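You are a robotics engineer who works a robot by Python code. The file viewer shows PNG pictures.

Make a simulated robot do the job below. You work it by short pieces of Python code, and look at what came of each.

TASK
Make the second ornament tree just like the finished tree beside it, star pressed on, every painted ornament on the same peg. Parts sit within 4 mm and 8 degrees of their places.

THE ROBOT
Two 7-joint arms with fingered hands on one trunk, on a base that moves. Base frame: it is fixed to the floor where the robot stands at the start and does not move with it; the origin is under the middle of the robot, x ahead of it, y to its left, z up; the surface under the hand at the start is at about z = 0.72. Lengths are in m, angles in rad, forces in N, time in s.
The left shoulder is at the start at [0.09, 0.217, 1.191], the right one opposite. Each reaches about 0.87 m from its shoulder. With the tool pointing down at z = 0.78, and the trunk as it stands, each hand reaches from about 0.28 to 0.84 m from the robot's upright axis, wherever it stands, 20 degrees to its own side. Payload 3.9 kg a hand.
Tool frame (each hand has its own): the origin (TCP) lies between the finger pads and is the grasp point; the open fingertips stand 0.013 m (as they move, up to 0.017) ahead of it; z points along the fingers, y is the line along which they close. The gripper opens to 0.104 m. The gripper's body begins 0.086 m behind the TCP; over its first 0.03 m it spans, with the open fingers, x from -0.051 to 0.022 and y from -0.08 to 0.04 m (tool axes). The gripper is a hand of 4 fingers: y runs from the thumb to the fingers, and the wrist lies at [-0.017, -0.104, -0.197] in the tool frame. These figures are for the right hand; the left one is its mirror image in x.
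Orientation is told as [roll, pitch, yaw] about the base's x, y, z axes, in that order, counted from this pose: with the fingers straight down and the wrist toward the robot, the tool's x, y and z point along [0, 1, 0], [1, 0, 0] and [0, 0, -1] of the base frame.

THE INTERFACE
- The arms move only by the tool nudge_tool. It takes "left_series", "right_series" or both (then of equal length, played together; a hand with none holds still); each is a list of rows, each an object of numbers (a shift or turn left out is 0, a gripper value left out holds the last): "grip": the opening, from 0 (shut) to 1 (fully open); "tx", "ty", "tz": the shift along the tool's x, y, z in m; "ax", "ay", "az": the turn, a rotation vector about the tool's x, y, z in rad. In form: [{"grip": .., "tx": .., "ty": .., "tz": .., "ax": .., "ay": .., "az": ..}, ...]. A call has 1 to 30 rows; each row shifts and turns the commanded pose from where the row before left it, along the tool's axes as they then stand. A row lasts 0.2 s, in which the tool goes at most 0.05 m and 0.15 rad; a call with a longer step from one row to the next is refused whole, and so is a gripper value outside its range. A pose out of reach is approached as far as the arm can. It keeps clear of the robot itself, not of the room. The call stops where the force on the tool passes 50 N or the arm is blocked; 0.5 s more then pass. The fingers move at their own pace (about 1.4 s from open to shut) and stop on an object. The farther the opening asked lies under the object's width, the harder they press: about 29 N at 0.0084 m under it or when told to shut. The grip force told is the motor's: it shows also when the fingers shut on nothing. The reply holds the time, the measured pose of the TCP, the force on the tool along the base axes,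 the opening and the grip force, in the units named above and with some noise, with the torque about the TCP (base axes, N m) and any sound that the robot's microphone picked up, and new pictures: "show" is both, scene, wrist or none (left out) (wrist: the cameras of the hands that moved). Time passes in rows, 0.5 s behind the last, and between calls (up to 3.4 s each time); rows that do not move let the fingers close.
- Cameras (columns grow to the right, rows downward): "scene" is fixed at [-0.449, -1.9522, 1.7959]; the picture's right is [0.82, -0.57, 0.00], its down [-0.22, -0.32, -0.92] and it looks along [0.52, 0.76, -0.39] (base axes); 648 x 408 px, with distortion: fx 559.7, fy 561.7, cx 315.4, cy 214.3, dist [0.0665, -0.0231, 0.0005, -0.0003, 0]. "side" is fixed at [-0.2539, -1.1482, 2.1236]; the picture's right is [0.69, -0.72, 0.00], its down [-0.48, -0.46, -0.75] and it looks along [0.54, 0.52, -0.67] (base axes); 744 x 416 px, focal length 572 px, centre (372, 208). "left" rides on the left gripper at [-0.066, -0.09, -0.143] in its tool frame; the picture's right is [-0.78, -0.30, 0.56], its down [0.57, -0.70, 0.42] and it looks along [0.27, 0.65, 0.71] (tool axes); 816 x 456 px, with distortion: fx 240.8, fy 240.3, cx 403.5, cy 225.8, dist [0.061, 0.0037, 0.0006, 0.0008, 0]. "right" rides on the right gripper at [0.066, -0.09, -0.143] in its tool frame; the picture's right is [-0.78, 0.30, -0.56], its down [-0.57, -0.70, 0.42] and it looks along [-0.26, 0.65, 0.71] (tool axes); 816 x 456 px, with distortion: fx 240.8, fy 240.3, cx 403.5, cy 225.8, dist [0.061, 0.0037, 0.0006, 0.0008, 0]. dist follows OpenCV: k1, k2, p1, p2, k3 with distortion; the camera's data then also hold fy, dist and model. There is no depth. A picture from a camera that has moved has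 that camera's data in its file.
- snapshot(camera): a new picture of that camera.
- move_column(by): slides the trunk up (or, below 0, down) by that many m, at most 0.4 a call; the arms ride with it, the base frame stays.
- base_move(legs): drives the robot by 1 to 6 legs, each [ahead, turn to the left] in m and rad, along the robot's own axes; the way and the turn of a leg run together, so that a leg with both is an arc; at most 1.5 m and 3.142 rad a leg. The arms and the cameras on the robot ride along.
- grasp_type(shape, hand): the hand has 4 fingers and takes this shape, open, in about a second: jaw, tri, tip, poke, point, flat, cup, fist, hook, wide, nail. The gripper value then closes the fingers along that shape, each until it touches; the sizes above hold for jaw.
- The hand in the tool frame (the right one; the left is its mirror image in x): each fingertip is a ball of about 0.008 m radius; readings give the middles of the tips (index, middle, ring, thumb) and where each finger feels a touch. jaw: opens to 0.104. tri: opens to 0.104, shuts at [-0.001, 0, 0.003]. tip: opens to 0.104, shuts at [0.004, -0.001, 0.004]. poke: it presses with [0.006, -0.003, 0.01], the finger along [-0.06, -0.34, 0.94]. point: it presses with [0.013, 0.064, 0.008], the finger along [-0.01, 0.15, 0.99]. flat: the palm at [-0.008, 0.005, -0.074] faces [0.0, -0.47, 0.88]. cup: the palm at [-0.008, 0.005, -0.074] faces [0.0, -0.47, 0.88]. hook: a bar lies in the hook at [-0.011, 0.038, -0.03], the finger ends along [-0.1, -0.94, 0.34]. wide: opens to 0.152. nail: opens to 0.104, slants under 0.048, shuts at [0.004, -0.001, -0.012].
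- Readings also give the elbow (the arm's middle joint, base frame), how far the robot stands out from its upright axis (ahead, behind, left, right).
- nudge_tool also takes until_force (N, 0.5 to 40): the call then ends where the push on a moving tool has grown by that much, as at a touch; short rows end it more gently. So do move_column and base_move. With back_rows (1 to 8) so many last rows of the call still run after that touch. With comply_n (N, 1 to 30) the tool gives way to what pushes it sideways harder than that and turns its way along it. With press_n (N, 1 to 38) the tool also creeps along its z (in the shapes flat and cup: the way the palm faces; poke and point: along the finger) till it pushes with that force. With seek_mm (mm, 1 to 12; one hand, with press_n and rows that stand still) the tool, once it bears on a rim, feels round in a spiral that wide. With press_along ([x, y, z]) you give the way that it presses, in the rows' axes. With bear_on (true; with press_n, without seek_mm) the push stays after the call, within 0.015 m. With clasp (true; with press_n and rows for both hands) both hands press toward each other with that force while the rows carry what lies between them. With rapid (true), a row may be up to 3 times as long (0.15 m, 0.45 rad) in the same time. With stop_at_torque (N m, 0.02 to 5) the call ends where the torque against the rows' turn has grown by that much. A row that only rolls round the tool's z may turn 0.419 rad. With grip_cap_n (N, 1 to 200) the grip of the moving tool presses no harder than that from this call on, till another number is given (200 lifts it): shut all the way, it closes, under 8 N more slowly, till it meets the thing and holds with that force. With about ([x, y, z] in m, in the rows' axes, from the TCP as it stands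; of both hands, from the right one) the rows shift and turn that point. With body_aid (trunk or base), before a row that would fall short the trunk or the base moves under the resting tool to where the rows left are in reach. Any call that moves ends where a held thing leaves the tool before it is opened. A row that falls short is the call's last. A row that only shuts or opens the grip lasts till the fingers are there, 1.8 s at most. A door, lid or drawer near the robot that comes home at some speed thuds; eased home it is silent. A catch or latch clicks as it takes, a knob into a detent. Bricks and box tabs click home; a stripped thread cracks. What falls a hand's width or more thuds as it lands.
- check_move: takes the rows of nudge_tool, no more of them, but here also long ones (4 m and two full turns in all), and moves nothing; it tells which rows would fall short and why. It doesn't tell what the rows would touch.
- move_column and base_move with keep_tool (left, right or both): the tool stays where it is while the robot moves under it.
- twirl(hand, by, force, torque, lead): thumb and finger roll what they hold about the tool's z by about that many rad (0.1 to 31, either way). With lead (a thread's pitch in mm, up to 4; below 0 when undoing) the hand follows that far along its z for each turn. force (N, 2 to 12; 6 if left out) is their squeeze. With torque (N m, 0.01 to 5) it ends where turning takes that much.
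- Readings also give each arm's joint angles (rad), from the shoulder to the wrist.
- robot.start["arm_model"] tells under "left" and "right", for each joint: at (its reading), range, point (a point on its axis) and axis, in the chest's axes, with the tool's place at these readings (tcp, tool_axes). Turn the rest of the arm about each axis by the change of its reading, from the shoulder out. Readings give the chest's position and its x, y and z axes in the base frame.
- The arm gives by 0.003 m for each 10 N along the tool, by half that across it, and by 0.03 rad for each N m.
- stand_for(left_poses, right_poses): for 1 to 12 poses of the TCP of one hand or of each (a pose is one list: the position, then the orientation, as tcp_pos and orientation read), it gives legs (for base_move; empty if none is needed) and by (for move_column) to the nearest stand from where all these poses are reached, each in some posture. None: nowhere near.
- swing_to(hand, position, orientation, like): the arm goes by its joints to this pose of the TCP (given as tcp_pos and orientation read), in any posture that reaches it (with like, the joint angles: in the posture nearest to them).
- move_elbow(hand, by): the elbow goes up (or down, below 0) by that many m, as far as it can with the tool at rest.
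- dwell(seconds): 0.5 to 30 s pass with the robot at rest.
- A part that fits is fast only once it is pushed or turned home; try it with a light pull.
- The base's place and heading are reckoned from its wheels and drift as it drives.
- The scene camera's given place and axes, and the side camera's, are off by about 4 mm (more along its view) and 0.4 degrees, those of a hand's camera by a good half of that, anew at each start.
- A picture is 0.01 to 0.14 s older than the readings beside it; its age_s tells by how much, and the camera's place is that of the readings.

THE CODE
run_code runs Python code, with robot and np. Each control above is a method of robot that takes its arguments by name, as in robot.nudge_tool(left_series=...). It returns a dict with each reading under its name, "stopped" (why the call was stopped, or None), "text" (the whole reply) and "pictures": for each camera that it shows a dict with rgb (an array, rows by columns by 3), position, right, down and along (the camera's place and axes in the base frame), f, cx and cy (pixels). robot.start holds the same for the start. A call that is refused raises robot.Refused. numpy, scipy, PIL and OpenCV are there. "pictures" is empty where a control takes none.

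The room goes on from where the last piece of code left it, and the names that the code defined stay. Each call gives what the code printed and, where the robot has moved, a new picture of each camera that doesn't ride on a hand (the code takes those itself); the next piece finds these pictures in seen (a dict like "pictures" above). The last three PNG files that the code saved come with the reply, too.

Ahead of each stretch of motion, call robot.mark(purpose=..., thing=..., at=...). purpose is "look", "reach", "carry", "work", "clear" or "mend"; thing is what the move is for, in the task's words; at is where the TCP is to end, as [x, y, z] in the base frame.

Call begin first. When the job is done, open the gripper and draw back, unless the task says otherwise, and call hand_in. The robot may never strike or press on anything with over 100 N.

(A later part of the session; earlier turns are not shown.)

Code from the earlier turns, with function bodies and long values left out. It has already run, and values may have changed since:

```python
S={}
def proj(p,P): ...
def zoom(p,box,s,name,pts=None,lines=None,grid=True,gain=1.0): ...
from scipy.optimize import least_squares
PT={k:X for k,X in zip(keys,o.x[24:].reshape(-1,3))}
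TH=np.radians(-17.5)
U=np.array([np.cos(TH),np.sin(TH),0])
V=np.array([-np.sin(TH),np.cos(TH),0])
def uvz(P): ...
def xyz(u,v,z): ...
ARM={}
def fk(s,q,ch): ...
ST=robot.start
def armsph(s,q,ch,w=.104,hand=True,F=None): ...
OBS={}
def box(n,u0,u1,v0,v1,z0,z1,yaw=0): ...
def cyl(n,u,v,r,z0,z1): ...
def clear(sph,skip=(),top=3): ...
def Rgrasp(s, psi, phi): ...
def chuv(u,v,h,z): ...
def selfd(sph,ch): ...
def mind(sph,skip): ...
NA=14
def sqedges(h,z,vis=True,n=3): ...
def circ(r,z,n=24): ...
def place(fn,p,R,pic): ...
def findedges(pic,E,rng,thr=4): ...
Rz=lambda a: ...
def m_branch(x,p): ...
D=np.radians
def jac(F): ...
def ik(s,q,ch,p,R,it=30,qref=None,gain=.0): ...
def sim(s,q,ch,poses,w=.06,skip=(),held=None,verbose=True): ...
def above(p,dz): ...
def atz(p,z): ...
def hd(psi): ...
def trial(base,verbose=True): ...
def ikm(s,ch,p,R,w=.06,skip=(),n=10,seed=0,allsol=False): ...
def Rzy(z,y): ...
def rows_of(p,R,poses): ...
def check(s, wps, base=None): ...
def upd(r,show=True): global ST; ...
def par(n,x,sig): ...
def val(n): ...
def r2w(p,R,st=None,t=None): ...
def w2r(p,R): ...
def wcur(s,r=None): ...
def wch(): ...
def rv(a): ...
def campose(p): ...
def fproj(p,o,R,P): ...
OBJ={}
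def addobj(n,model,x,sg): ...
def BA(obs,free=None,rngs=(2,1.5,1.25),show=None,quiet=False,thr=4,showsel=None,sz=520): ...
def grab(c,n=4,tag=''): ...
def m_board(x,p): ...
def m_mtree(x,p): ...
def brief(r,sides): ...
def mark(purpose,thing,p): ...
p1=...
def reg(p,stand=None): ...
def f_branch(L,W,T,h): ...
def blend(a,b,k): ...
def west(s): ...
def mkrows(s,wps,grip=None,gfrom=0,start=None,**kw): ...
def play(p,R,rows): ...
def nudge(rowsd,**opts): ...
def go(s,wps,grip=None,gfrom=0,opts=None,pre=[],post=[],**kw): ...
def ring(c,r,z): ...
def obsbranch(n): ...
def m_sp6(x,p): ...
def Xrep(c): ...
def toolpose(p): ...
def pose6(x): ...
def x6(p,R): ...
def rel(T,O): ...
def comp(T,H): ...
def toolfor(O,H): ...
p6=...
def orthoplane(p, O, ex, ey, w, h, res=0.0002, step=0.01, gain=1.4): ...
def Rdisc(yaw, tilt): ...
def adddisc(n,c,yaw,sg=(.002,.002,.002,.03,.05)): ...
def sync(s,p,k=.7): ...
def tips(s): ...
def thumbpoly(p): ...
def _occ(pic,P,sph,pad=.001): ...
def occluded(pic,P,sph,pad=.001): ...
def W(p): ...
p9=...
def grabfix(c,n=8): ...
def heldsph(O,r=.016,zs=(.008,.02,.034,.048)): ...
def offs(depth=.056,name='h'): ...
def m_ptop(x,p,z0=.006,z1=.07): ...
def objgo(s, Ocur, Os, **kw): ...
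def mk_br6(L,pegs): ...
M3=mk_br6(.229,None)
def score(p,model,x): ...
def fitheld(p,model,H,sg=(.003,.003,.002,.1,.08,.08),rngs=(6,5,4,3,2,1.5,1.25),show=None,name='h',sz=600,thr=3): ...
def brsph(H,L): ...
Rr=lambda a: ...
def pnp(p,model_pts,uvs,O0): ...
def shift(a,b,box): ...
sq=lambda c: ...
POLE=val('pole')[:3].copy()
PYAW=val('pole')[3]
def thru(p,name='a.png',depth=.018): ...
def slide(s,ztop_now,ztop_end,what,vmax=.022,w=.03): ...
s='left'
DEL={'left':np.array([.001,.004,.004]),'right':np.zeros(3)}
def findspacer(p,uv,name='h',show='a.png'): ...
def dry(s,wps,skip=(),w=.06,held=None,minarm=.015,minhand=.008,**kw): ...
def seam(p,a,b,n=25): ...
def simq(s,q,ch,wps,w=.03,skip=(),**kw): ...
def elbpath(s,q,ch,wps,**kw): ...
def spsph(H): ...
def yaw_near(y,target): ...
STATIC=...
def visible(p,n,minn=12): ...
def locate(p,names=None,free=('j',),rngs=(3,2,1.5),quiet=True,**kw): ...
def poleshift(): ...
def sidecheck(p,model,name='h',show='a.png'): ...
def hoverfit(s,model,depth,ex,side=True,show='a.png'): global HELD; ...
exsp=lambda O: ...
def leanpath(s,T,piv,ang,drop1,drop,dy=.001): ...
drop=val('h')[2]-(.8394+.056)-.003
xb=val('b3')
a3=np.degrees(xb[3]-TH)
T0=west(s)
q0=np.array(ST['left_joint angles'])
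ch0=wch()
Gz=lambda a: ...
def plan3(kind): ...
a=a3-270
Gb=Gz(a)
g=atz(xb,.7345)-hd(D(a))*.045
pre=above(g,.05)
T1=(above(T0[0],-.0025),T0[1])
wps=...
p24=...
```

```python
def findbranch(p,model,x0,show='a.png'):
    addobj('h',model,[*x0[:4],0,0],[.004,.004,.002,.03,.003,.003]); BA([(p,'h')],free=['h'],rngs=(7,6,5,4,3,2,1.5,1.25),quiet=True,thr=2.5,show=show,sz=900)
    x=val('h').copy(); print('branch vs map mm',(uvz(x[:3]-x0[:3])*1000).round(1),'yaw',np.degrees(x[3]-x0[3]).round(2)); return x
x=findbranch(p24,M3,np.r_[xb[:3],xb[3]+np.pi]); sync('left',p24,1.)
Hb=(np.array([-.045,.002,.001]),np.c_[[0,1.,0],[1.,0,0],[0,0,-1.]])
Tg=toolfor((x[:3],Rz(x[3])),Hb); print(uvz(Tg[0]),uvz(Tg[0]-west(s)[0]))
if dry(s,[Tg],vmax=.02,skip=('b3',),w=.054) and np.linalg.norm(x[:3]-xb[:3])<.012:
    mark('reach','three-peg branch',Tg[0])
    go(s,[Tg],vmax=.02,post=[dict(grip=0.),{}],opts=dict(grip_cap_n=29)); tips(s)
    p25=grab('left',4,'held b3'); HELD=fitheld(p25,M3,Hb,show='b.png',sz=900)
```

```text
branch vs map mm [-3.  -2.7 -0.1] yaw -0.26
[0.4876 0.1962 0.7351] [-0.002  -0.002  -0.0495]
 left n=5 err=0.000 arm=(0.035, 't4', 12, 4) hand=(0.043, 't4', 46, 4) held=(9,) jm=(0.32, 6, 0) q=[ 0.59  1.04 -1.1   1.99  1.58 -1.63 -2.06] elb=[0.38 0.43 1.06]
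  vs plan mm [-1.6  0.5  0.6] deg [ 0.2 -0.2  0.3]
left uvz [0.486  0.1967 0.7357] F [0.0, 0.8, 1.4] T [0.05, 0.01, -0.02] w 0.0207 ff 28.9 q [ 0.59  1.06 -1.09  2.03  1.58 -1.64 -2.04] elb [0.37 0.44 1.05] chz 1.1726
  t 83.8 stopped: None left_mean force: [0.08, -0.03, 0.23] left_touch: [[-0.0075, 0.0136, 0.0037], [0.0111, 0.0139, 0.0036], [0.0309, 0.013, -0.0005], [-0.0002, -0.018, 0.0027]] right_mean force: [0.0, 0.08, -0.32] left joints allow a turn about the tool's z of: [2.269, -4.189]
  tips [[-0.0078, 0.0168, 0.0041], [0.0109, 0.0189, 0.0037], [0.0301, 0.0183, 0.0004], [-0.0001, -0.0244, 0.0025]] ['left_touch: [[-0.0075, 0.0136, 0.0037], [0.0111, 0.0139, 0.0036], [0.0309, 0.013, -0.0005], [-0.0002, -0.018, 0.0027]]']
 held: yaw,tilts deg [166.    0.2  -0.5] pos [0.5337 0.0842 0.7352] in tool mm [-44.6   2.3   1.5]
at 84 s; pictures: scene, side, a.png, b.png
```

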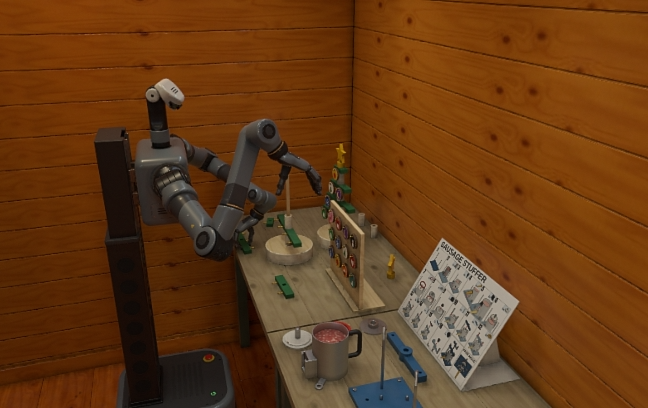

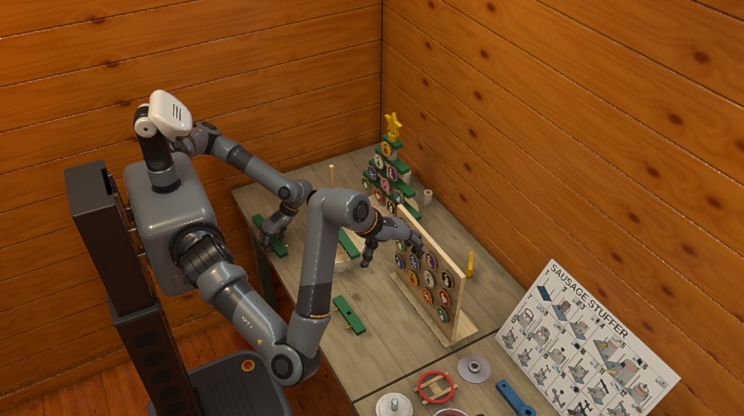

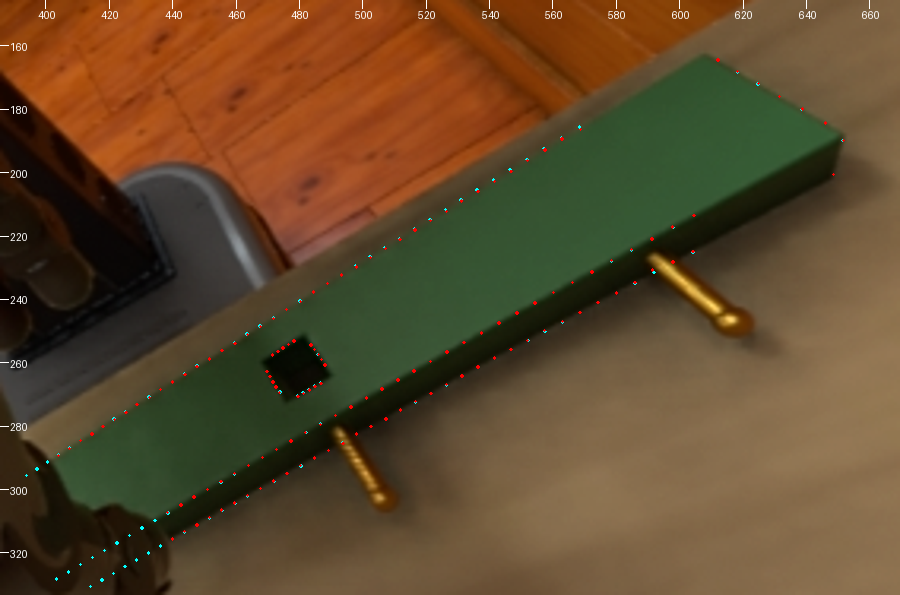

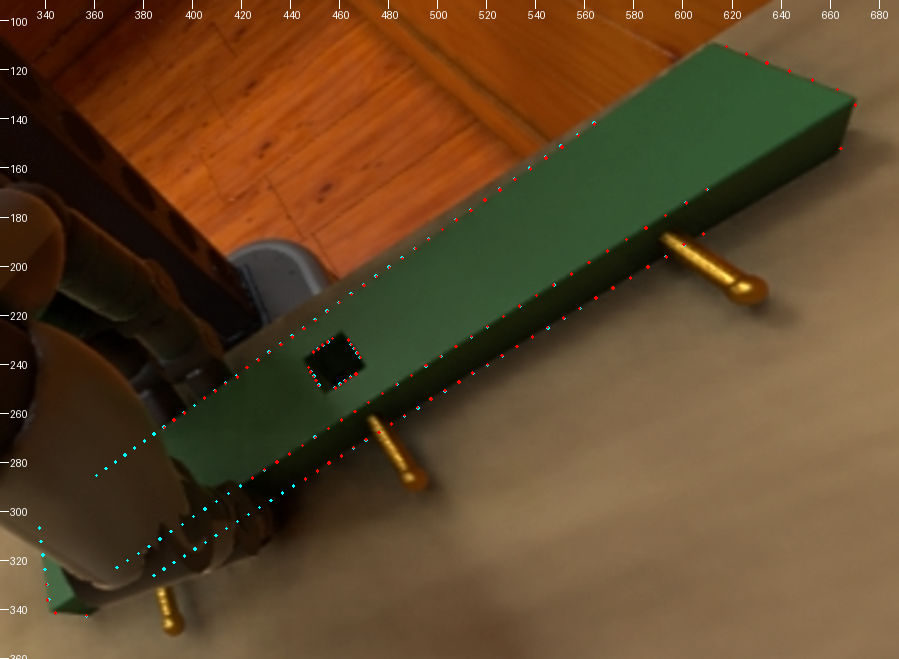

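```python
def heldself(s,wps,held,**kw):
    rows,poses=mkrows(s,wps,**kw); q=np.array(ST[s+'_joint angles']); ch=wch(); o='right' if s=='left' else 'left'; other=armsph(o,np.array(ST[o+'_joint angles']),ch,float(ST[o+'_width'])); m=9;m2=9
    for p,R in poses:
        q,e,F=ik(s,q,ch,p,R); A=armsph(s,q,ch,.03,F=F); Hh=np.c_[held[:,:3]@R.T+p,held[:,3]] if held is not None else A[NA:NA+1]
        dd=lambda a,b:(np.linalg.norm(a[:,None,:3]-b[None,:,:3],axis=2)-a[:,None,3]-b[None,:,3]).min()
        m=min(m,dd(Hh,A[:NA]),selfd(np.vstack([Hh[:3],Hh]),ch).min()); m2=min(m2,dd(np.vstack([A,Hh]),other))
    print(f'  held vs own body {m:.3f}; vs other arm {m2:.3f}'); return min(m,m2)
OBS.pop('b3',None); STATIC.remove('b3'); STACK=.8954
hs=brsph(HELD,.229); T0=west(s); Th=toolfor((above(POLE,.018+.012),Rz(PYAW)),HELD); Rr=lambda a:Rz(D(a))@T0[1]
wps=[(above(T0[0],.09)+V*.01,Rr(8)),(xyz(.57,.25,1.0),Rr(50)),(xyz(.65,.21,1.125),Rr(115)),(above(Th[0],.018)+V*.015+U*.01,Rr(168)),Th]
kw=dict(blend=.03,wmax=.145)
if dry(s,wps,held=hs,w=.03,**kw) and heldself(s,wps,hs,**kw)>.02:
    mark('carry','three-peg branch',Th[0])
    go(s,wps,**kw); tips(s)
    exbr=lambda L:(lambda O:np.array([[*(O[0]+O[1]@[0,y,-.009]),.021] for y in np.linspace(-L/2+.008,L/2-.008,int(L/.01))]))
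    p26=hoverfit(s,M3,.018,exbr(.229),side=False,show='b.png'); thru(p26); poleshift()
```

```text
left n=24 err=0.000 arm=(0.022, 'lwall', 5, 9) hand=(0.036, 'pole', 7, 23) held=(0.009, 'pole', 15, 23) jm=(0.15, 4, 23) q=[ 1.25  1.35 -0.86  2.36  1.22 -1.5   1.28] elb=[0.4  0.45 1.23]
  held vs own body 0.156; vs other arm 0.332
  vs plan mm [ 0.5 -0.7  0.9] deg [0.1 0.  0.3]
left uvz [0.6602 0.1159 1.1138] F [0.5, 0.0, 0.5] T [0.03, -0.03, 0.01] w 0.0201 ff 28.8 q [ 1.25  1.35 -0.87  2.36  1.23 -1.51  1.29] elb [0.41 0.44 1.23] chz 1.1707
  t 88.9 stopped: None left_touch: [[-0.0091, 0.0143, 0.0043], [0.0109, 0.0137, 0.0042], [0.0305, 0.013, 0.0001], [0.0003, -0.0186, 0.0033]] left joints allow a turn about the tool's z of: [4.014, -2.443]
  tips [[-0.0077, 0.0173, 0.0051], [0.0109, 0.0189, 0.0037], [0.0312, 0.0185, 0.0002], [0.0012, -0.023, 0.0033]] ['left_touch: [[-0.0091, 0.0143, 0.0043], [0.0109, 0.0137, 0.0042], [0.0305, 0.013, 0.0001], [0.0003, -0.0186, 0.0033]]']
 located by ['rack', 'mtree', 'm_sun', 'm_moon', 'm_sock', 'm_pig', 'm_tree', 'b1', 'b2', 't4', 'polel', 'ptop'] jitter [-0.6  0.4 -2.4 -2.  -1.1 -3.5]
 held: yaw,tilts deg [-20.    0.5  -0.8] pos [ 0.651  -0.1314  1.1086] in tool mm [-44.9   3.4   5.8]
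 hole mouth - pole top, uvz mm [ 0.7 -1.3  9.3] yaw diff -0.7 tilt [ 0.5 -0.8]
 scene: pole shift mm -0.36
at 89 s; pictures: scene, side, b.png, a.png
```

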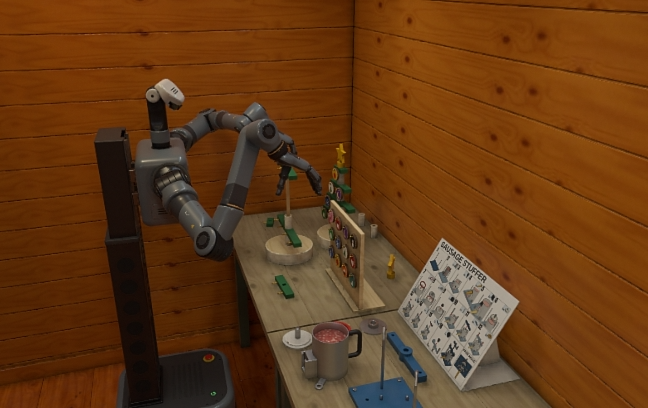

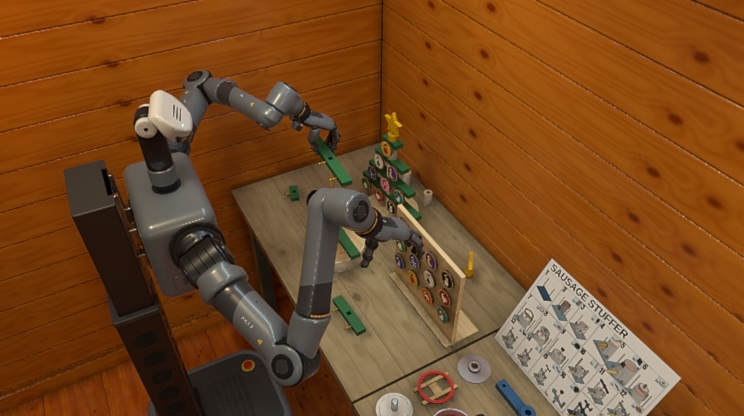

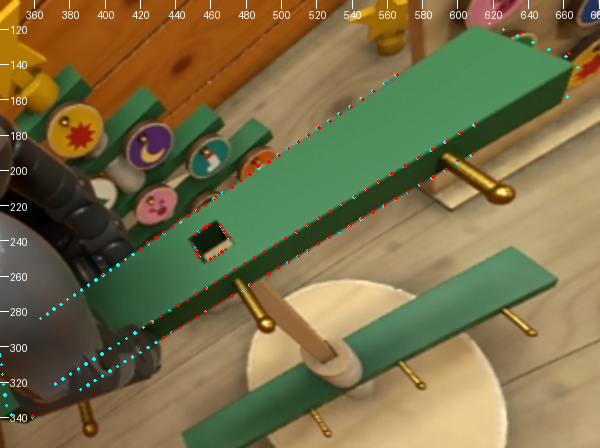

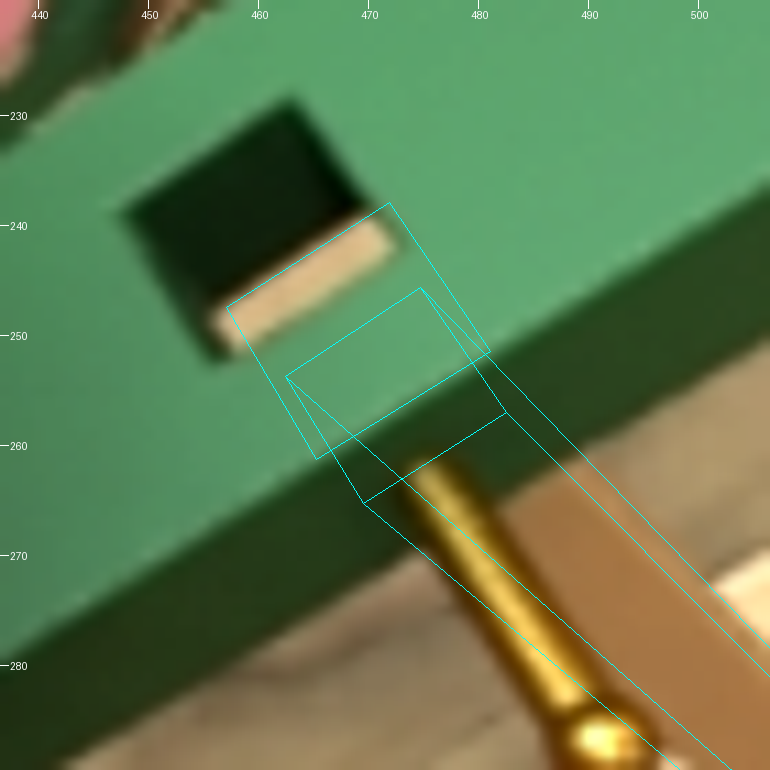

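```python
def edgescore(p,name,w=None):
    w=w or W(p); E=OBJ[name][1](w); q,n,ok,wt=findedges(w,E,1.25,2.5); vis=(E[:,6]>0)&~occluded(w,E[:,:3],w.get('occ'))
    uv=proj(w,E[:,:3]); vis&=(uv[:,0]>2)&(uv[:,0]<813)&(uv[:,1]>2)&(uv[:,1]<453)
    r=np.abs(((uv-q)*n).sum(1)); return (np.where(ok,wt**2*np.exp(-(r/.6)**2),0)[vis]).sum()/max(vis.sum(),1)
def fitheld(p,model,H,sg=(.003,.003,.002,.1,.08,.08),rngs=(5,4,3,2,1.5,1.25),show=None,name='h',sz=600,thr=2.5,starts=((0,1,0),(0,-1,0),(0,2,0),(0,-2,0))):
    addobj(name,model,x6(*comp(toolpose(p),H)),sg); BA([(p,name)],free=[name],rngs=rngs,quiet=True,thr=thr)
    best=(edgescore(p,name),val(name).copy()); x0=val(name).copy()
    for d in starts:
        x=x0.copy(); x[:3]+=pose6(x0)[1]@np.array(d)*.0015; addobj(name,model,x,sg); BA([(p,name)],free=[name],rngs=(2,1.5,1.25),quiet=True,thr=thr)
        sc=edgescore(p,name)
        if sc>best[0]: best=(sc,val(name).copy())
    addobj(name,model,best[1],sg); BA([(p,name)],free=[name],rngs=(1.25,),quiet=True,thr=thr,show=show,sz=sz)
    x=val(name); H2=rel(toolpose(p),pose6(x)); print(' held: yaw,tilts deg',np.degrees(x[3:]).round(1),'pos',x[:3],'in tool mm',(H2[0]*1000).round(1),'score',round(best[0],2)); return H2
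p26['extra']=[exbr(.229)(pose6(val('h')))]; val(p26['id'])[:]=0
locate(p26,['rack','mtree','b1','b2','t4','polel','ptop'],quiet=False,show='c.png',sz=1100); p26['extra']=[]
HELD=fitheld(p26,M3,HELD,show='b.png',sz=900); offs(.018); thru(p26)
```

```text
j38:rack:45:0.25 j38:mtree:38:0.27 j38:b1:60:0.27 j38:b2:26:0.32 j38:t4:174:0.14 j38:polel:68:0.34 j38:ptop:27:0.40
 located by ['rack', 'mtree', 'b1', 'b2', 't4', 'polel', 'ptop'] jitter [-0.6  0.4 -2.5 -2.1 -1.2 -3.7]
 held: yaw,tilts deg [-19.5   1.5  -1. ] pos [ 0.651  -0.1315  1.1087] in tool mm [-44.9   3.4   5.8] score 0.87
 hole mouth - pole top, uvz mm [ 0.7 -1.   9.4] yaw diff -0.2 tilt [ 1.5 -1. ]
at 89 s; pictures: c.png, b.png, a.png
```

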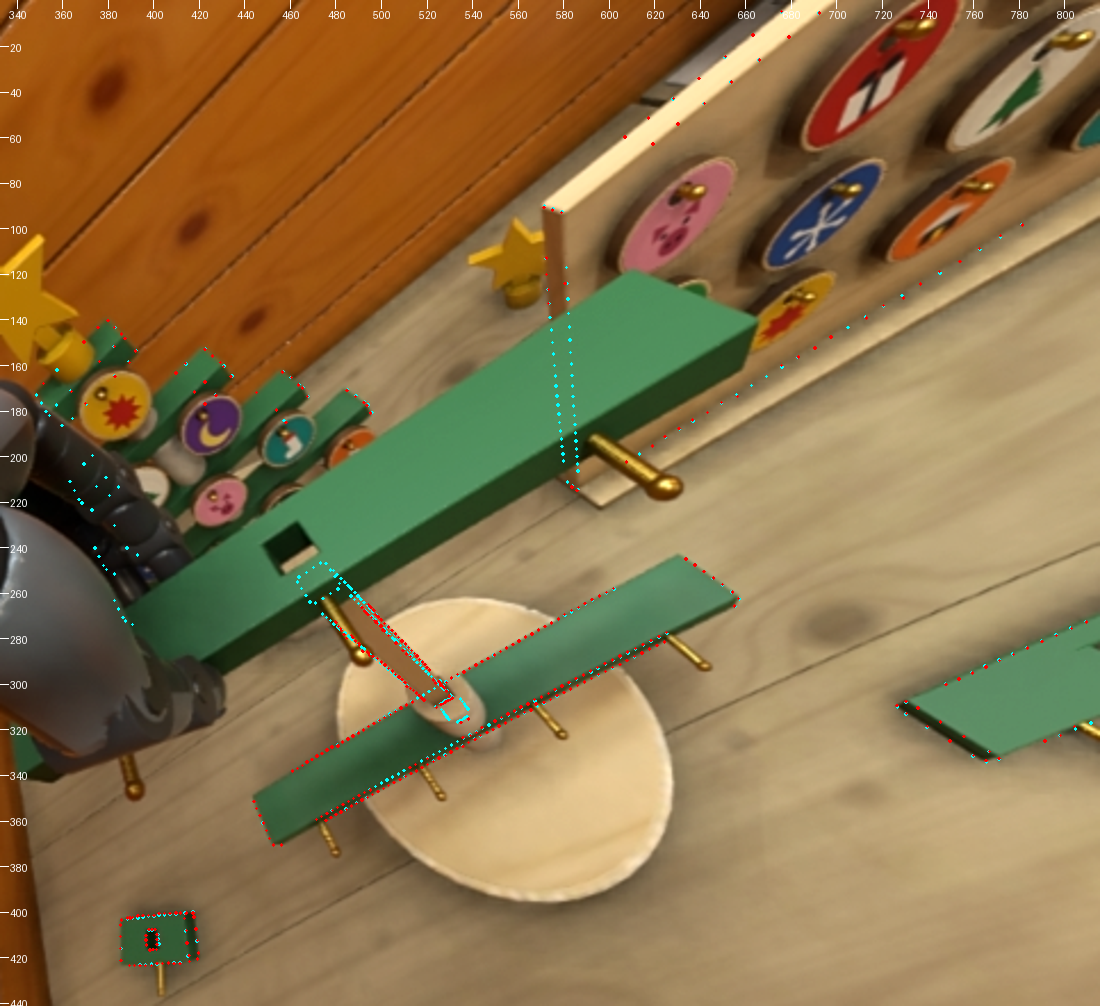

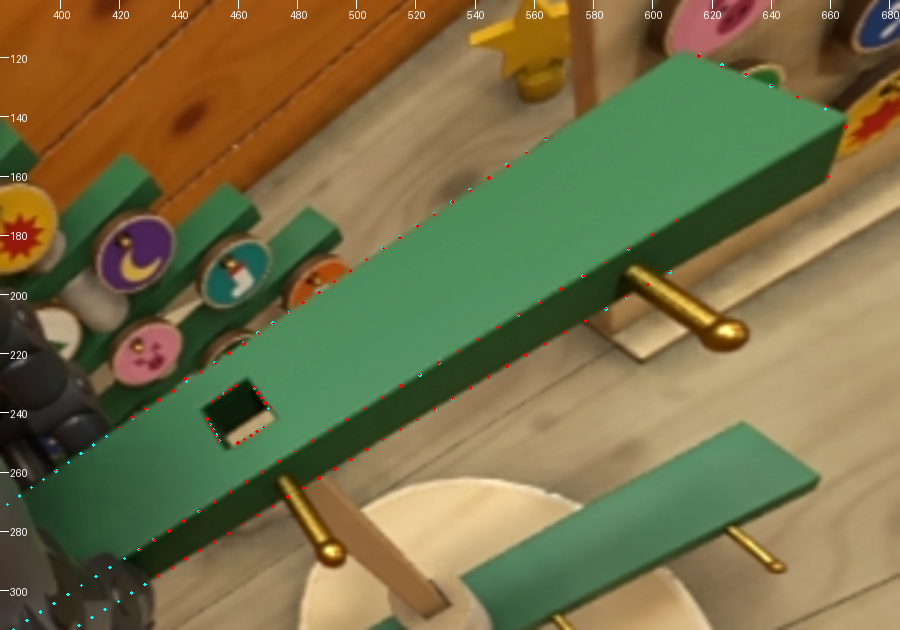

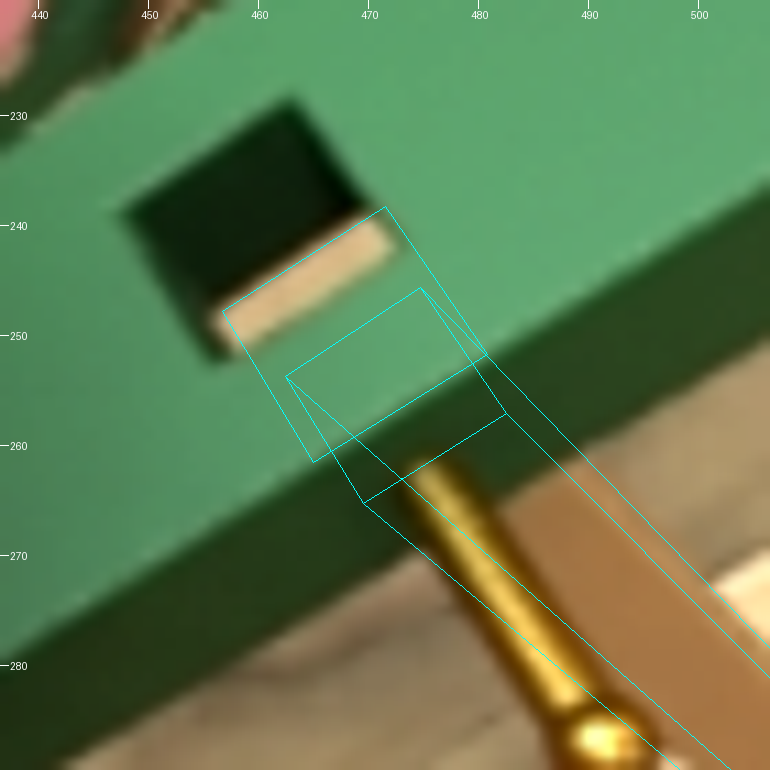

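```python
def holefit(p,show=None):
    x=val('h').copy(); O=pose6(x)
    def m(y,pp): return place(lambda c:sqedges(y[2]/2,0,True,n=9),O[0]+O[1]@[y[0],y[1],0],O[1],pp)
    addobj('hole',m,[0,0,.0135],[.001,.002,.0004]); BA([(p,'hole')],free=['hole'],rngs=(3,2.5,2,1.5),quiet=True,thr=2.5,show=show,sz=400)
    y=val('hole'); print(' hole shift mm',(y*1000).round(2)); val('h')[:3]=O[0]+O[1]@[y[0]*.5,y[1],0]
holefit(p26,'b.png'); offs(.018); sync(s,p26); HELD=rel(toolpose(p26),pose6(val('h')))
Oc=pose6(val('h')); Rt=Rz(PYAW)
if abs(val('hole')[1])<.002:
    r=objgo(s,Oc,[(above(POLE,.018+.004),Rt),(above(POLE,-.006),Rt)],vmax=.005,blend=.002,opts=dict(until_force=3.5)); tips(s)
    p27=grab('left',4,'in b3'); H2=fitheld(p27,M3,HELD); offs(.018); thru(p27)
```

```text
hole shift mm [-0.03  0.06 13.62]
 hole mouth - pole top, uvz mm [ 0.7 -1.   9.4] yaw diff -0.2 tilt [ 1.5 -1. ]
  vs plan mm [-2.3  1.4 20.3] deg [-0.1 -0.   0.1]
left uvz [0.6564 0.1185 1.1001] F [0.9, 0.5, 0.1] T [-0.01, -0.03, 0.02] w 0.02 ff 29.0 q [ 1.21  1.38 -0.86  2.38  1.21 -1.46  1.3 ] elb [0.4  0.45 1.22] chz 1.1707
  t 90.5 stopped: stopped in row 6 (left hand): the force on the tool changed by as much as was asked; the commanded pose now lies on the row's line, as far along as the tool got left_touch: [[-0.0077, 0.0137, 0.0042], [0.0108, 0.0135, 0.0041], [0.0316, 0.0134, 0.0007], [-0.0004, -0.0182, 0.0028]] left joints allow a turn about the tool's z of: [4.014, -2.443] stopped in row 6 (left hand): the force on the tool changed by as much as was asked; the commanded pose now lies on the row's line, as far along as the tool got
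  tips [[-0.0077, 0.0173, 0.0051], [0.0109, 0.0189, 0.0037], [0.0312, 0.0185, 0.0002], [0.0012, -0.023, 0.0033]] ['left_touch: [[-0.0077, 0.0137, 0.0042], [0.0108, 0.0135, 0.0041], [0.0316, 0.0134, 0.0007], [-0.0004, -0.0182, 0.0028]]']
 held: yaw,tilts deg [-18.1  -0.5  -0. ] pos [ 0.6516 -0.1285  1.0976] in tool mm [-44.8   3.4   3.5] score 0.83
 hole mouth - pole top, uvz mm [ 0.3  1.3 -1.7] yaw diff 1.3 tilt [-0.5 -0. ]
at 90 s; pictures: scene, side, b.png, a.png
```

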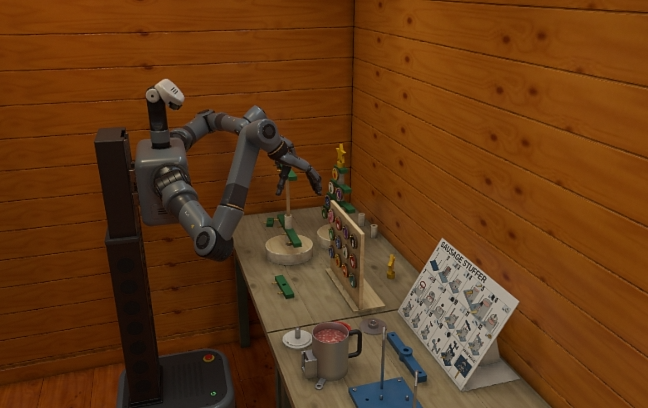

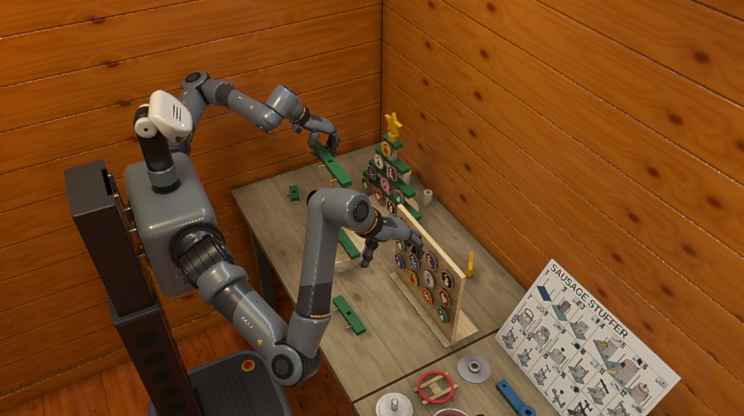

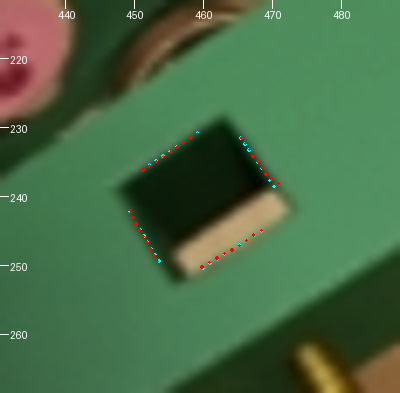

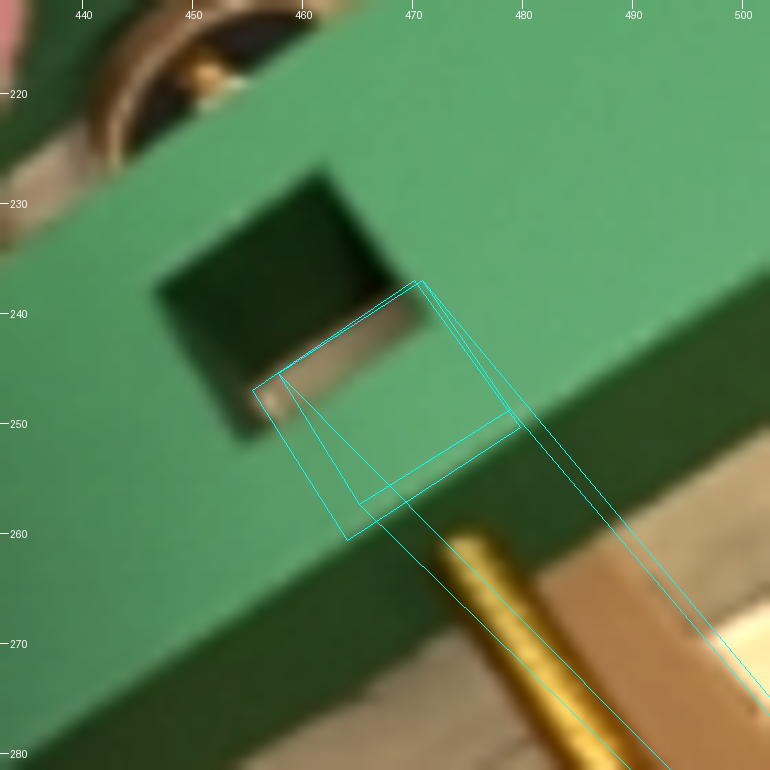

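```python
p27['extra']=[exbr(.229)(pose6(val('h')))]; locate(p27,['rack','mtree','b1','b2','t4','polel','ptop']); p27['extra']=[]
HELD=fitheld(p27,M3,H2); holefit(p27); offs(.018); thru(p27)
zoom(p27,(440,222,480,258),22,'b.png',gain=2.0)
```

```text
located by ['rack', 'mtree', 'b1', 'b2', 't4', 'polel', 'ptop'] jitter [ 0.5  0.5 -0.9 -0.8 -1.1  1. ]
 held: yaw,tilts deg [-18.5  -1.3   0.5] pos [ 0.6498 -0.1287  1.0989] in tool mm [-44.9   2.8   2.4] score 0.8
 hole shift mm [-0.22  0.05 13.59]
 hole mouth - pole top, uvz mm [-1.5  0.4 -0.4] yaw diff 0.8 tilt [-1.3  0.5]
at 90 s; pictures: a.png, b.png
```

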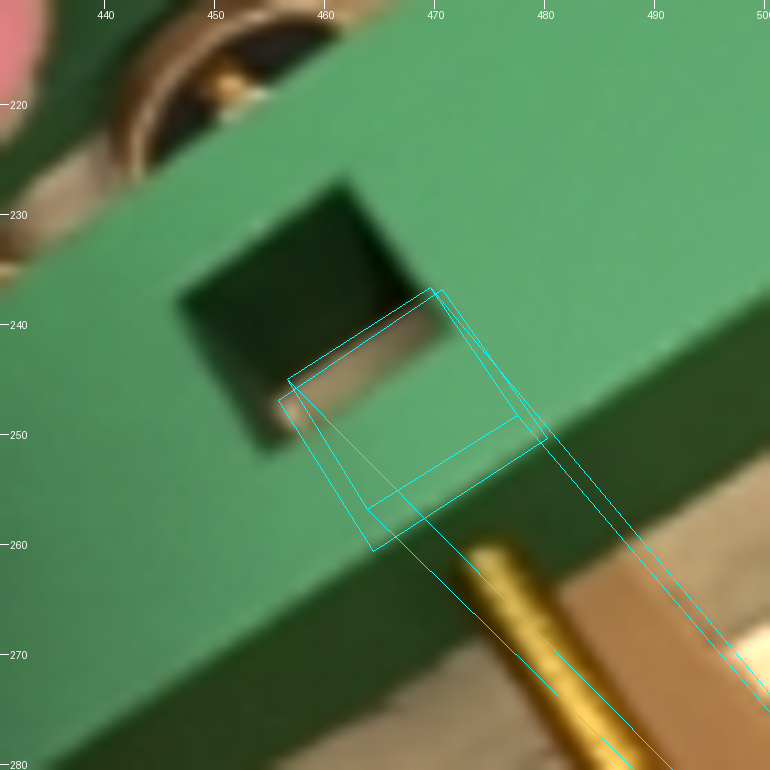

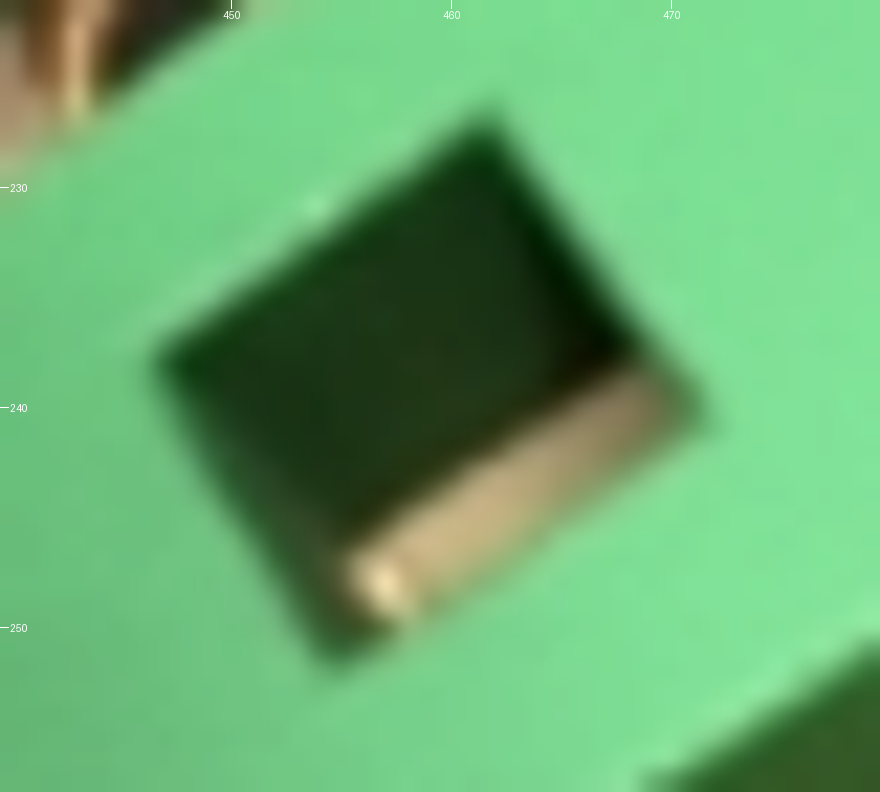

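```python
sync(s,p27); Oc=pose6(val('h')); Rt=Rz(PYAW); c=POLE-U*.0002
r=objgo(s,Oc,[(above(c,.018+.0015),Rt),(above(c,-.006),Rt)],vmax=.004,blend=.0005,opts=dict(until_force=3.5))
p28=grab('left',4,'in b3'); H2=fitheld(p28,M3,HELD); offs(.018); thru(p28)
```

```text
vs plan mm [ 1.3  0.8 -3. ] deg [ 0.1 -0.3 -0.1]
left uvz [0.6605 0.1179 1.0746] F [1.1, 0.1, -0.7] T [-0.02, -0.02, 0.02] w 0.0199 ff 29.5 q [ 1.17  1.36 -0.9   2.4   1.13 -1.44  1.3 ] elb [0.4  0.45 1.21] chz 1.1707
  t 92.6 stopped: None left_touch: [[-0.0083, 0.0133, 0.0054], [0.0111, 0.0128, 0.0041], [0.0317, 0.012, 0.0003], [0.0005, -0.0181, 0.0025]] left joints allow a turn about the tool's z of: [4.014, -2.443]
 held: yaw,tilts deg [-18.3   1.2  -1. ] pos [ 0.6532 -0.1303  1.0704] in tool mm [-44.1   4.5   4.9] score 0.77
 hole mouth - pole top, uvz mm [  2.5   0.6 -28.9] yaw diff 1.0 tilt [ 1.2 -1. ]
at 93 s; pictures: scene, side, a.png
```

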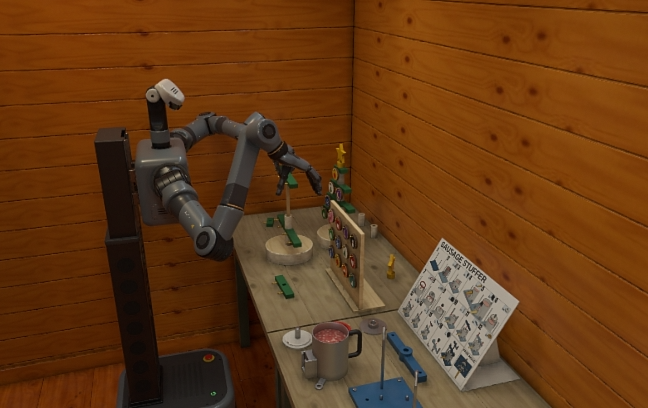

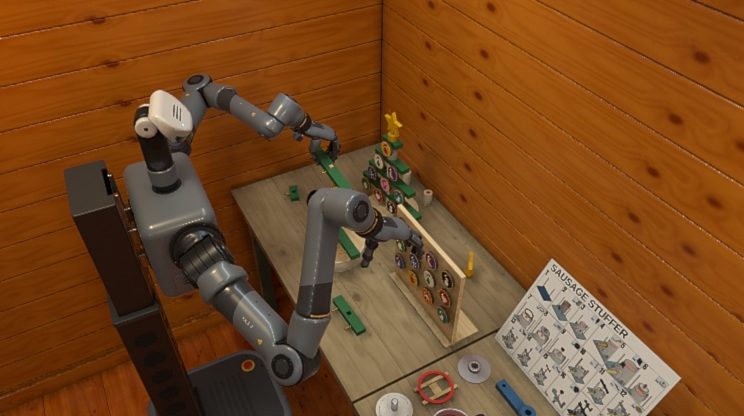

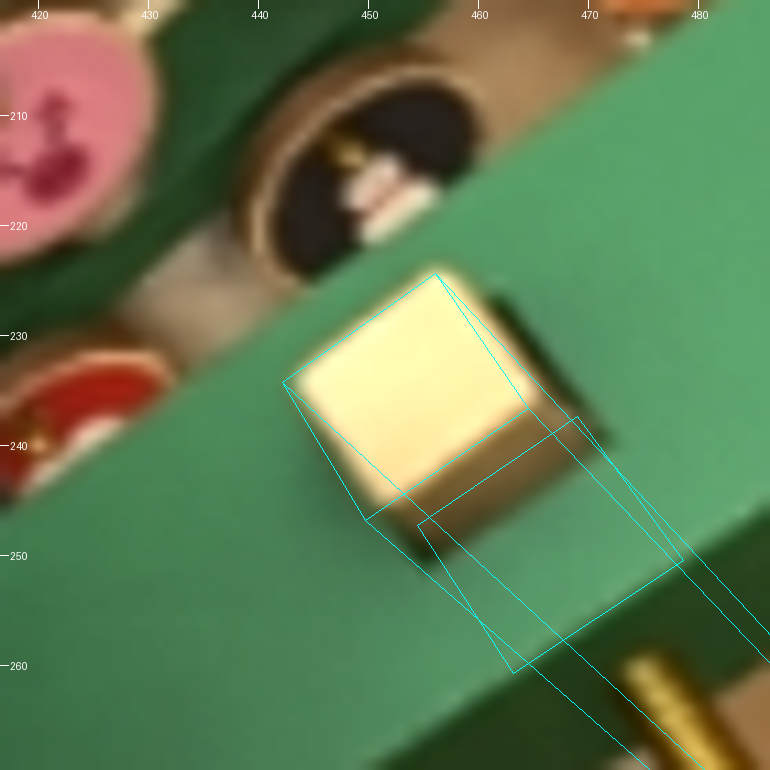

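```python
slide(s,val('h')[2]+.001,.9136,'three-peg branch')
p29=grab('left',4,'seat b3'); H2=fitheld(p29,M3,HELD,show='a.png',sz=900); offs(.018)
```

```text
left n=9 err=0.000 arm=(0.055, 'lwall', 5, 3) hand=(0.013, 'pole', 10, 4) held=(9,) jm=(0.1, 4, 2) q=[ 0.89  1.26 -1.14  2.35  0.64 -1.27  1.4 ] elb=[0.39 0.45 1.14]
  vs plan mm [0.6 0.3 0.1] deg [ 0.  -0.2 -0.1]
left uvz [0.6603 0.1177 0.9238] F [1.1, -0.9, -0.2] T [0.0, 0.01, 0.02] w 0.0194 ff 29.2 q [ 0.92  1.28 -1.16  2.36  0.65 -1.26  1.41] elb [0.4  0.45 1.14] chz 1.1656
  t 94.9 stopped: None left_touch: [[-0.0091, 0.0132, 0.0051], [0.0107, 0.0128, 0.0039], [0.0314, 0.0123, -0.0003], [-0.0015, -0.0193, 0.0032]] left joints allow a turn about the tool's z of: [4.189, -1.571]
  vs plan mm [ 0.3 -0.6 -0. ] deg [-0.1 -0.1 -0. ]
left uvz [0.6602 0.1169 0.9157] F [1.1, -0.4, 2.6] T [-0.05, -0.04, 0.02] w 0.0195 ff 29.1 q [ 0.9   1.27 -1.17  2.35  0.63 -1.25  1.41] elb [0.4  0.45 1.14] chz 1.1656
  t 96.0 stopped: None left_touch: [[-0.009, 0.0145, 0.0047], [0.0108, 0.0133, 0.0048], [0.0313, 0.0139, -0.0001], [0.0, -0.018, 0.0034]] left joints allow a turn about the tool's z of: [4.189, -1.571]
 sank mm 160.8 expected 157.8
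 held: yaw,tilts deg [-18.6   0.8  -0.1] pos [ 0.6528 -0.1296  0.913 ] in tool mm [-45.6   3.3   2.6] score 0.67
 hole mouth - pole top, uvz mm [   1.6    1.1 -186.3] yaw diff 0.7 tilt [ 0.8 -0.1]
at 96 s; pictures: scene, side, a.png
```

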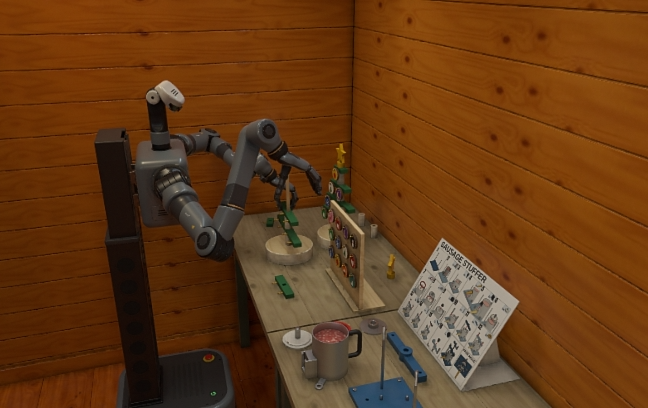

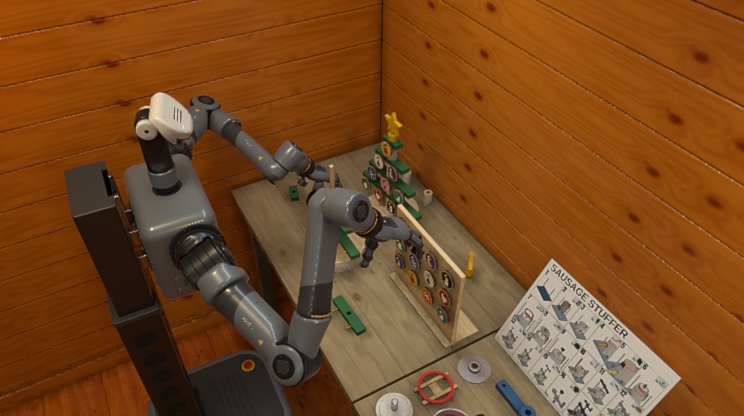

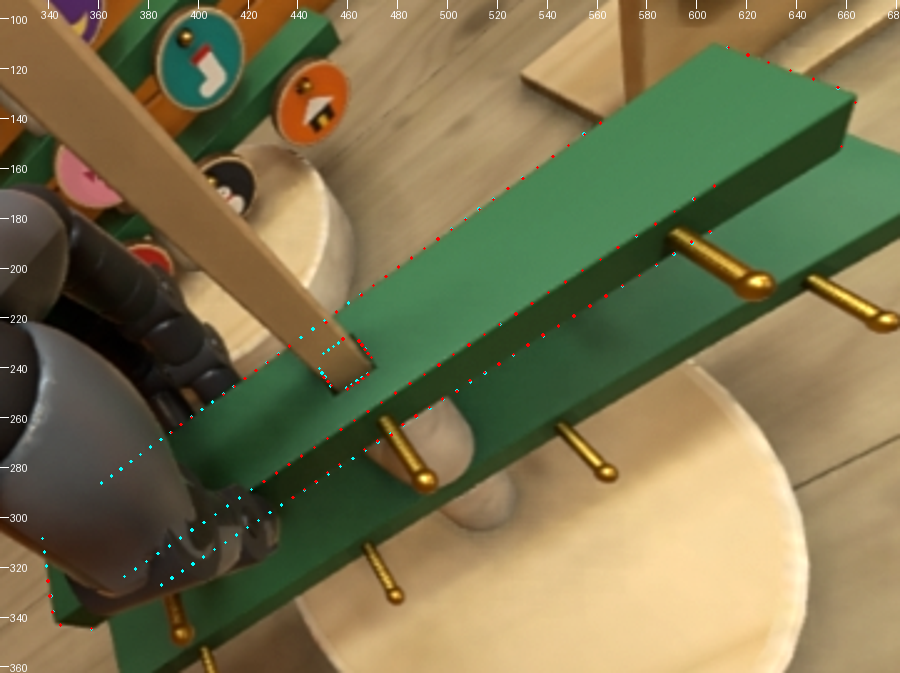

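```python
cyl('stack',.66,.072,.017,.767,.914); box('t3',.66-.038,.66+.017,.072-.116,.072+.116,.895,.914,D(-1.5)); STACK=.9136
for n,pics in [('sp3',[p1,p6,p9,S['left']]),('sp4',[p6,S['side'],S['scene']])]:
    best=None
    for y in (-.6,-.2,.2,.6):
        addobj(n,lambda x,p:place(lambda c:np.vstack([np.c_[circ(.016,0,24),np.ones(24)],sqedges(.0131/2,0,True,n=4)]),x[:3],Rz(x[3]),p),[*PT[n][:2],.7708,y],[.004,.004,.0005,.3])
        BA([(p,n) for p in pics],free=[n],rngs=(3,2,1.5,1.25),quiet=True); sc=np.mean([edgescore(p,n) for p in pics[:2]])
        if best is None or sc>best[0]: best=(sc,val(n).copy())
    val(n)[:]=best[1]; BA([(p,n) for p in pics],free=[n],rngs=(1.25,),quiet=True,show='a.png' if n=='sp3' else 'b.png',sz=400)
    print(n,uvz(val(n)[:3]),np.degrees(val(n)[3]-TH),best[0])
print(uvz(wch()[0]),np.degrees(np.arctan2(wch()[1][1,0],wch()[1][0,0])-TH))
box('back',1.1125,2,-2,2,0,3)
def search2(s,P,skip,w,n=6,seed=0,phimax=18,ub=(.3,.42)):
    rg=np.random.default_rng(seed); m=ARM[s]; out=[]; c0=uvz(wch()[0]); h=D(-2)
    lo=np.r_[m['rng'][:,0]+.2,ub[0],1.05]; hi=np.r_[m['rng'][:,1]-.2,ub[1],1.45]; lo[3]=.5
    chf=lambda x:chuv(x[7],c0[1]+(x[7]-c0[0])*np.tan(h),h,x[8])
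    def S_(x):
        ch=chf(x); F=fk(s,x[:7],ch); sph=armsph(s,x[:7],ch,w,F=F); sph[NA:-4,:3]+=F[1]@DEL[s]; return ch,F,sph
    def f(x):
        ch,F,sph=S_(x); d=mind(sph,skip); tg=np.r_[np.full(NA,.045),np.full(len(d)-NA,.022)]
        return np.r_[(F[0]+F[1]@[.0005,.004,.0075]-P)*300,F[1][2,1]*8,np.maximum(tg-d,0)*60,np.maximum(.02-selfd(sph,ch),0)*60,(x[7]-.2)*1.,max(abs(F[1][2,0])-np.sin(D(phimax)),0)*40]
    for i in range(n):
        x0=np.r_[np.array([.9,.9,-.9,1.2,2,-.8,-1.8])+rg.normal(0,.3,7),ub[1]-.02,1.15]; x0=np.clip(x0,lo+.01,hi-.01)
        o=least_squares(f,x0,bounds=(lo,hi),max_nfev=40); out.append((o.cost,o.x))
    out.sort(key=lambda a:a[0])
    for c,x in out[:2]:
        ch,F,sph=S_(x); R=F[1]; xi=-uvz(R[:,0]) if s=='left' else uvz(R[:,0])
        print(s,round(c,2),'q',x[:7].round(2),'u,z',x[7:].round(3),'psi',np.degrees(np.arctan2(xi[1],xi[0])).round(0),'phi',np.degrees(np.arcsin(xi[2])).round(0),'roll',np.degrees(np.arcsin(R[2,1])).round(0),'elb',uvz(F[2][3]).round(2),clear(sph[:NA],skip,2),clear(sph[NA:],skip,2))
for n in ['sp3','sp4']:
    for pm in (15,22):
        print(n,pm); search2('left',atz(val(n),.752),('sp3',n,'table'),.046,phimax=pm,n=4)
```

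```text
sp3 [1.0637 0.2686 0.7708] -10.230211562350732 0.6604654044655482
sp4 [1.066  0.1276 0.7711] 4.63436191530512 0.7961179757881632
[ 0.14   -0.0032  1.1656] -1.935770182261996
sp3 15
left 0.85 q [ 1.11  0.85 -1.12  0.78  2.14 -1.13 -1.75] u,z [0.35  1.109] psi 178.0 phi -16.0 roll -0.0 elb [0.69 0.35 1.06] [(0.039, 'back', 12), (0.095, 'mb1', 9)] [(0.012, 'back', 31), (0.06, 'mbase', 2)]
left 0.85 q [ 1.13  0.88 -1.19  0.81  2.2  -1.11 -1.75] u,z [0.352 1.105] psi 178.0 phi -16.0 roll -0.0 elb [0.69 0.36 1.06] [(0.039, 'back', 12), (0.097, 'mb1', 9)] [(0.012, 'back', 31), (0.06, 'mbase', 2)]
sp3 22
left 0.09 q [ 1.1   0.87 -1.07  0.79  2.15 -1.16 -1.94] u,z [0.346 1.095] psi 170.0 phi -22.0 roll -0.0 elb [0.68 0.36 1.05] [(0.044, 'back', 12), (0.097, 'mb1', 9)] [(0.016, 'back', 31), (0.055, 'mbase', 2)]
left 0.09 q [ 1.06  0.88 -1.07  0.83  2.15 -1.13 -1.94] u,z [0.354 1.108] psi 170.0 phi -22.0 roll -0.0 elb [0.69 0.36 1.05] [(0.044, 'back', 12), (0.1, 'mb1', 9)] [(0.016, 'back', 31), (0.055, 'mbase', 2)]
sp4 15
left 1.61 q [ 1.3   0.77 -1.84  1.12  2.66 -0.55 -1.79] u,z [0.42  1.216] psi 178.0 phi -16.0 roll -0.0 elb [0.78 0.32 1.19] [(0.034, 'mb2', 9), (0.036, 'back', 13)] [(0.01, 'back', 31), (0.036, 'mbase', 4)]
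left 1.61 q [ 1.3   0.77 -1.83  1.12  2.66 -0.55 -1.79] u,z [0.42  1.216] psi 178.0 phi -16.0 roll -0.0 elb [0.78 0.32 1.19] [(0.034, 'mb2', 9), (0.036, 'back', 13)] [(0.01, 'back', 31), (0.036, 'mbase', 4)]
sp4 22
left 0.51 q [ 1.25  0.86 -1.72  1.18  2.66 -0.6  -2.  ] u,z [0.42  1.197] psi 171.0 phi -22.0 roll 2.0 elb [0.77 0.34 1.17] [(0.036, 'mb2', 9), (0.039, 'back', 13)] [(0.014, 'back', 31), (0.028, 'mbase', 4)]
left 0.51 q [ 1.25  0.86 -1.72  1.18  2.66 -0.6  -2.  ] u,z [0.42  1.197] psi 171.0 phi -22.0 roll 2.0 elb [0.77 0.34 1.17] [(0.036, 'mb2', 9), (0.039, 'back', 13)] [(0.014, 'back', 31), (0.028, 'mbase', 4)]
at 96 s; pictures: a.png, b.png
```

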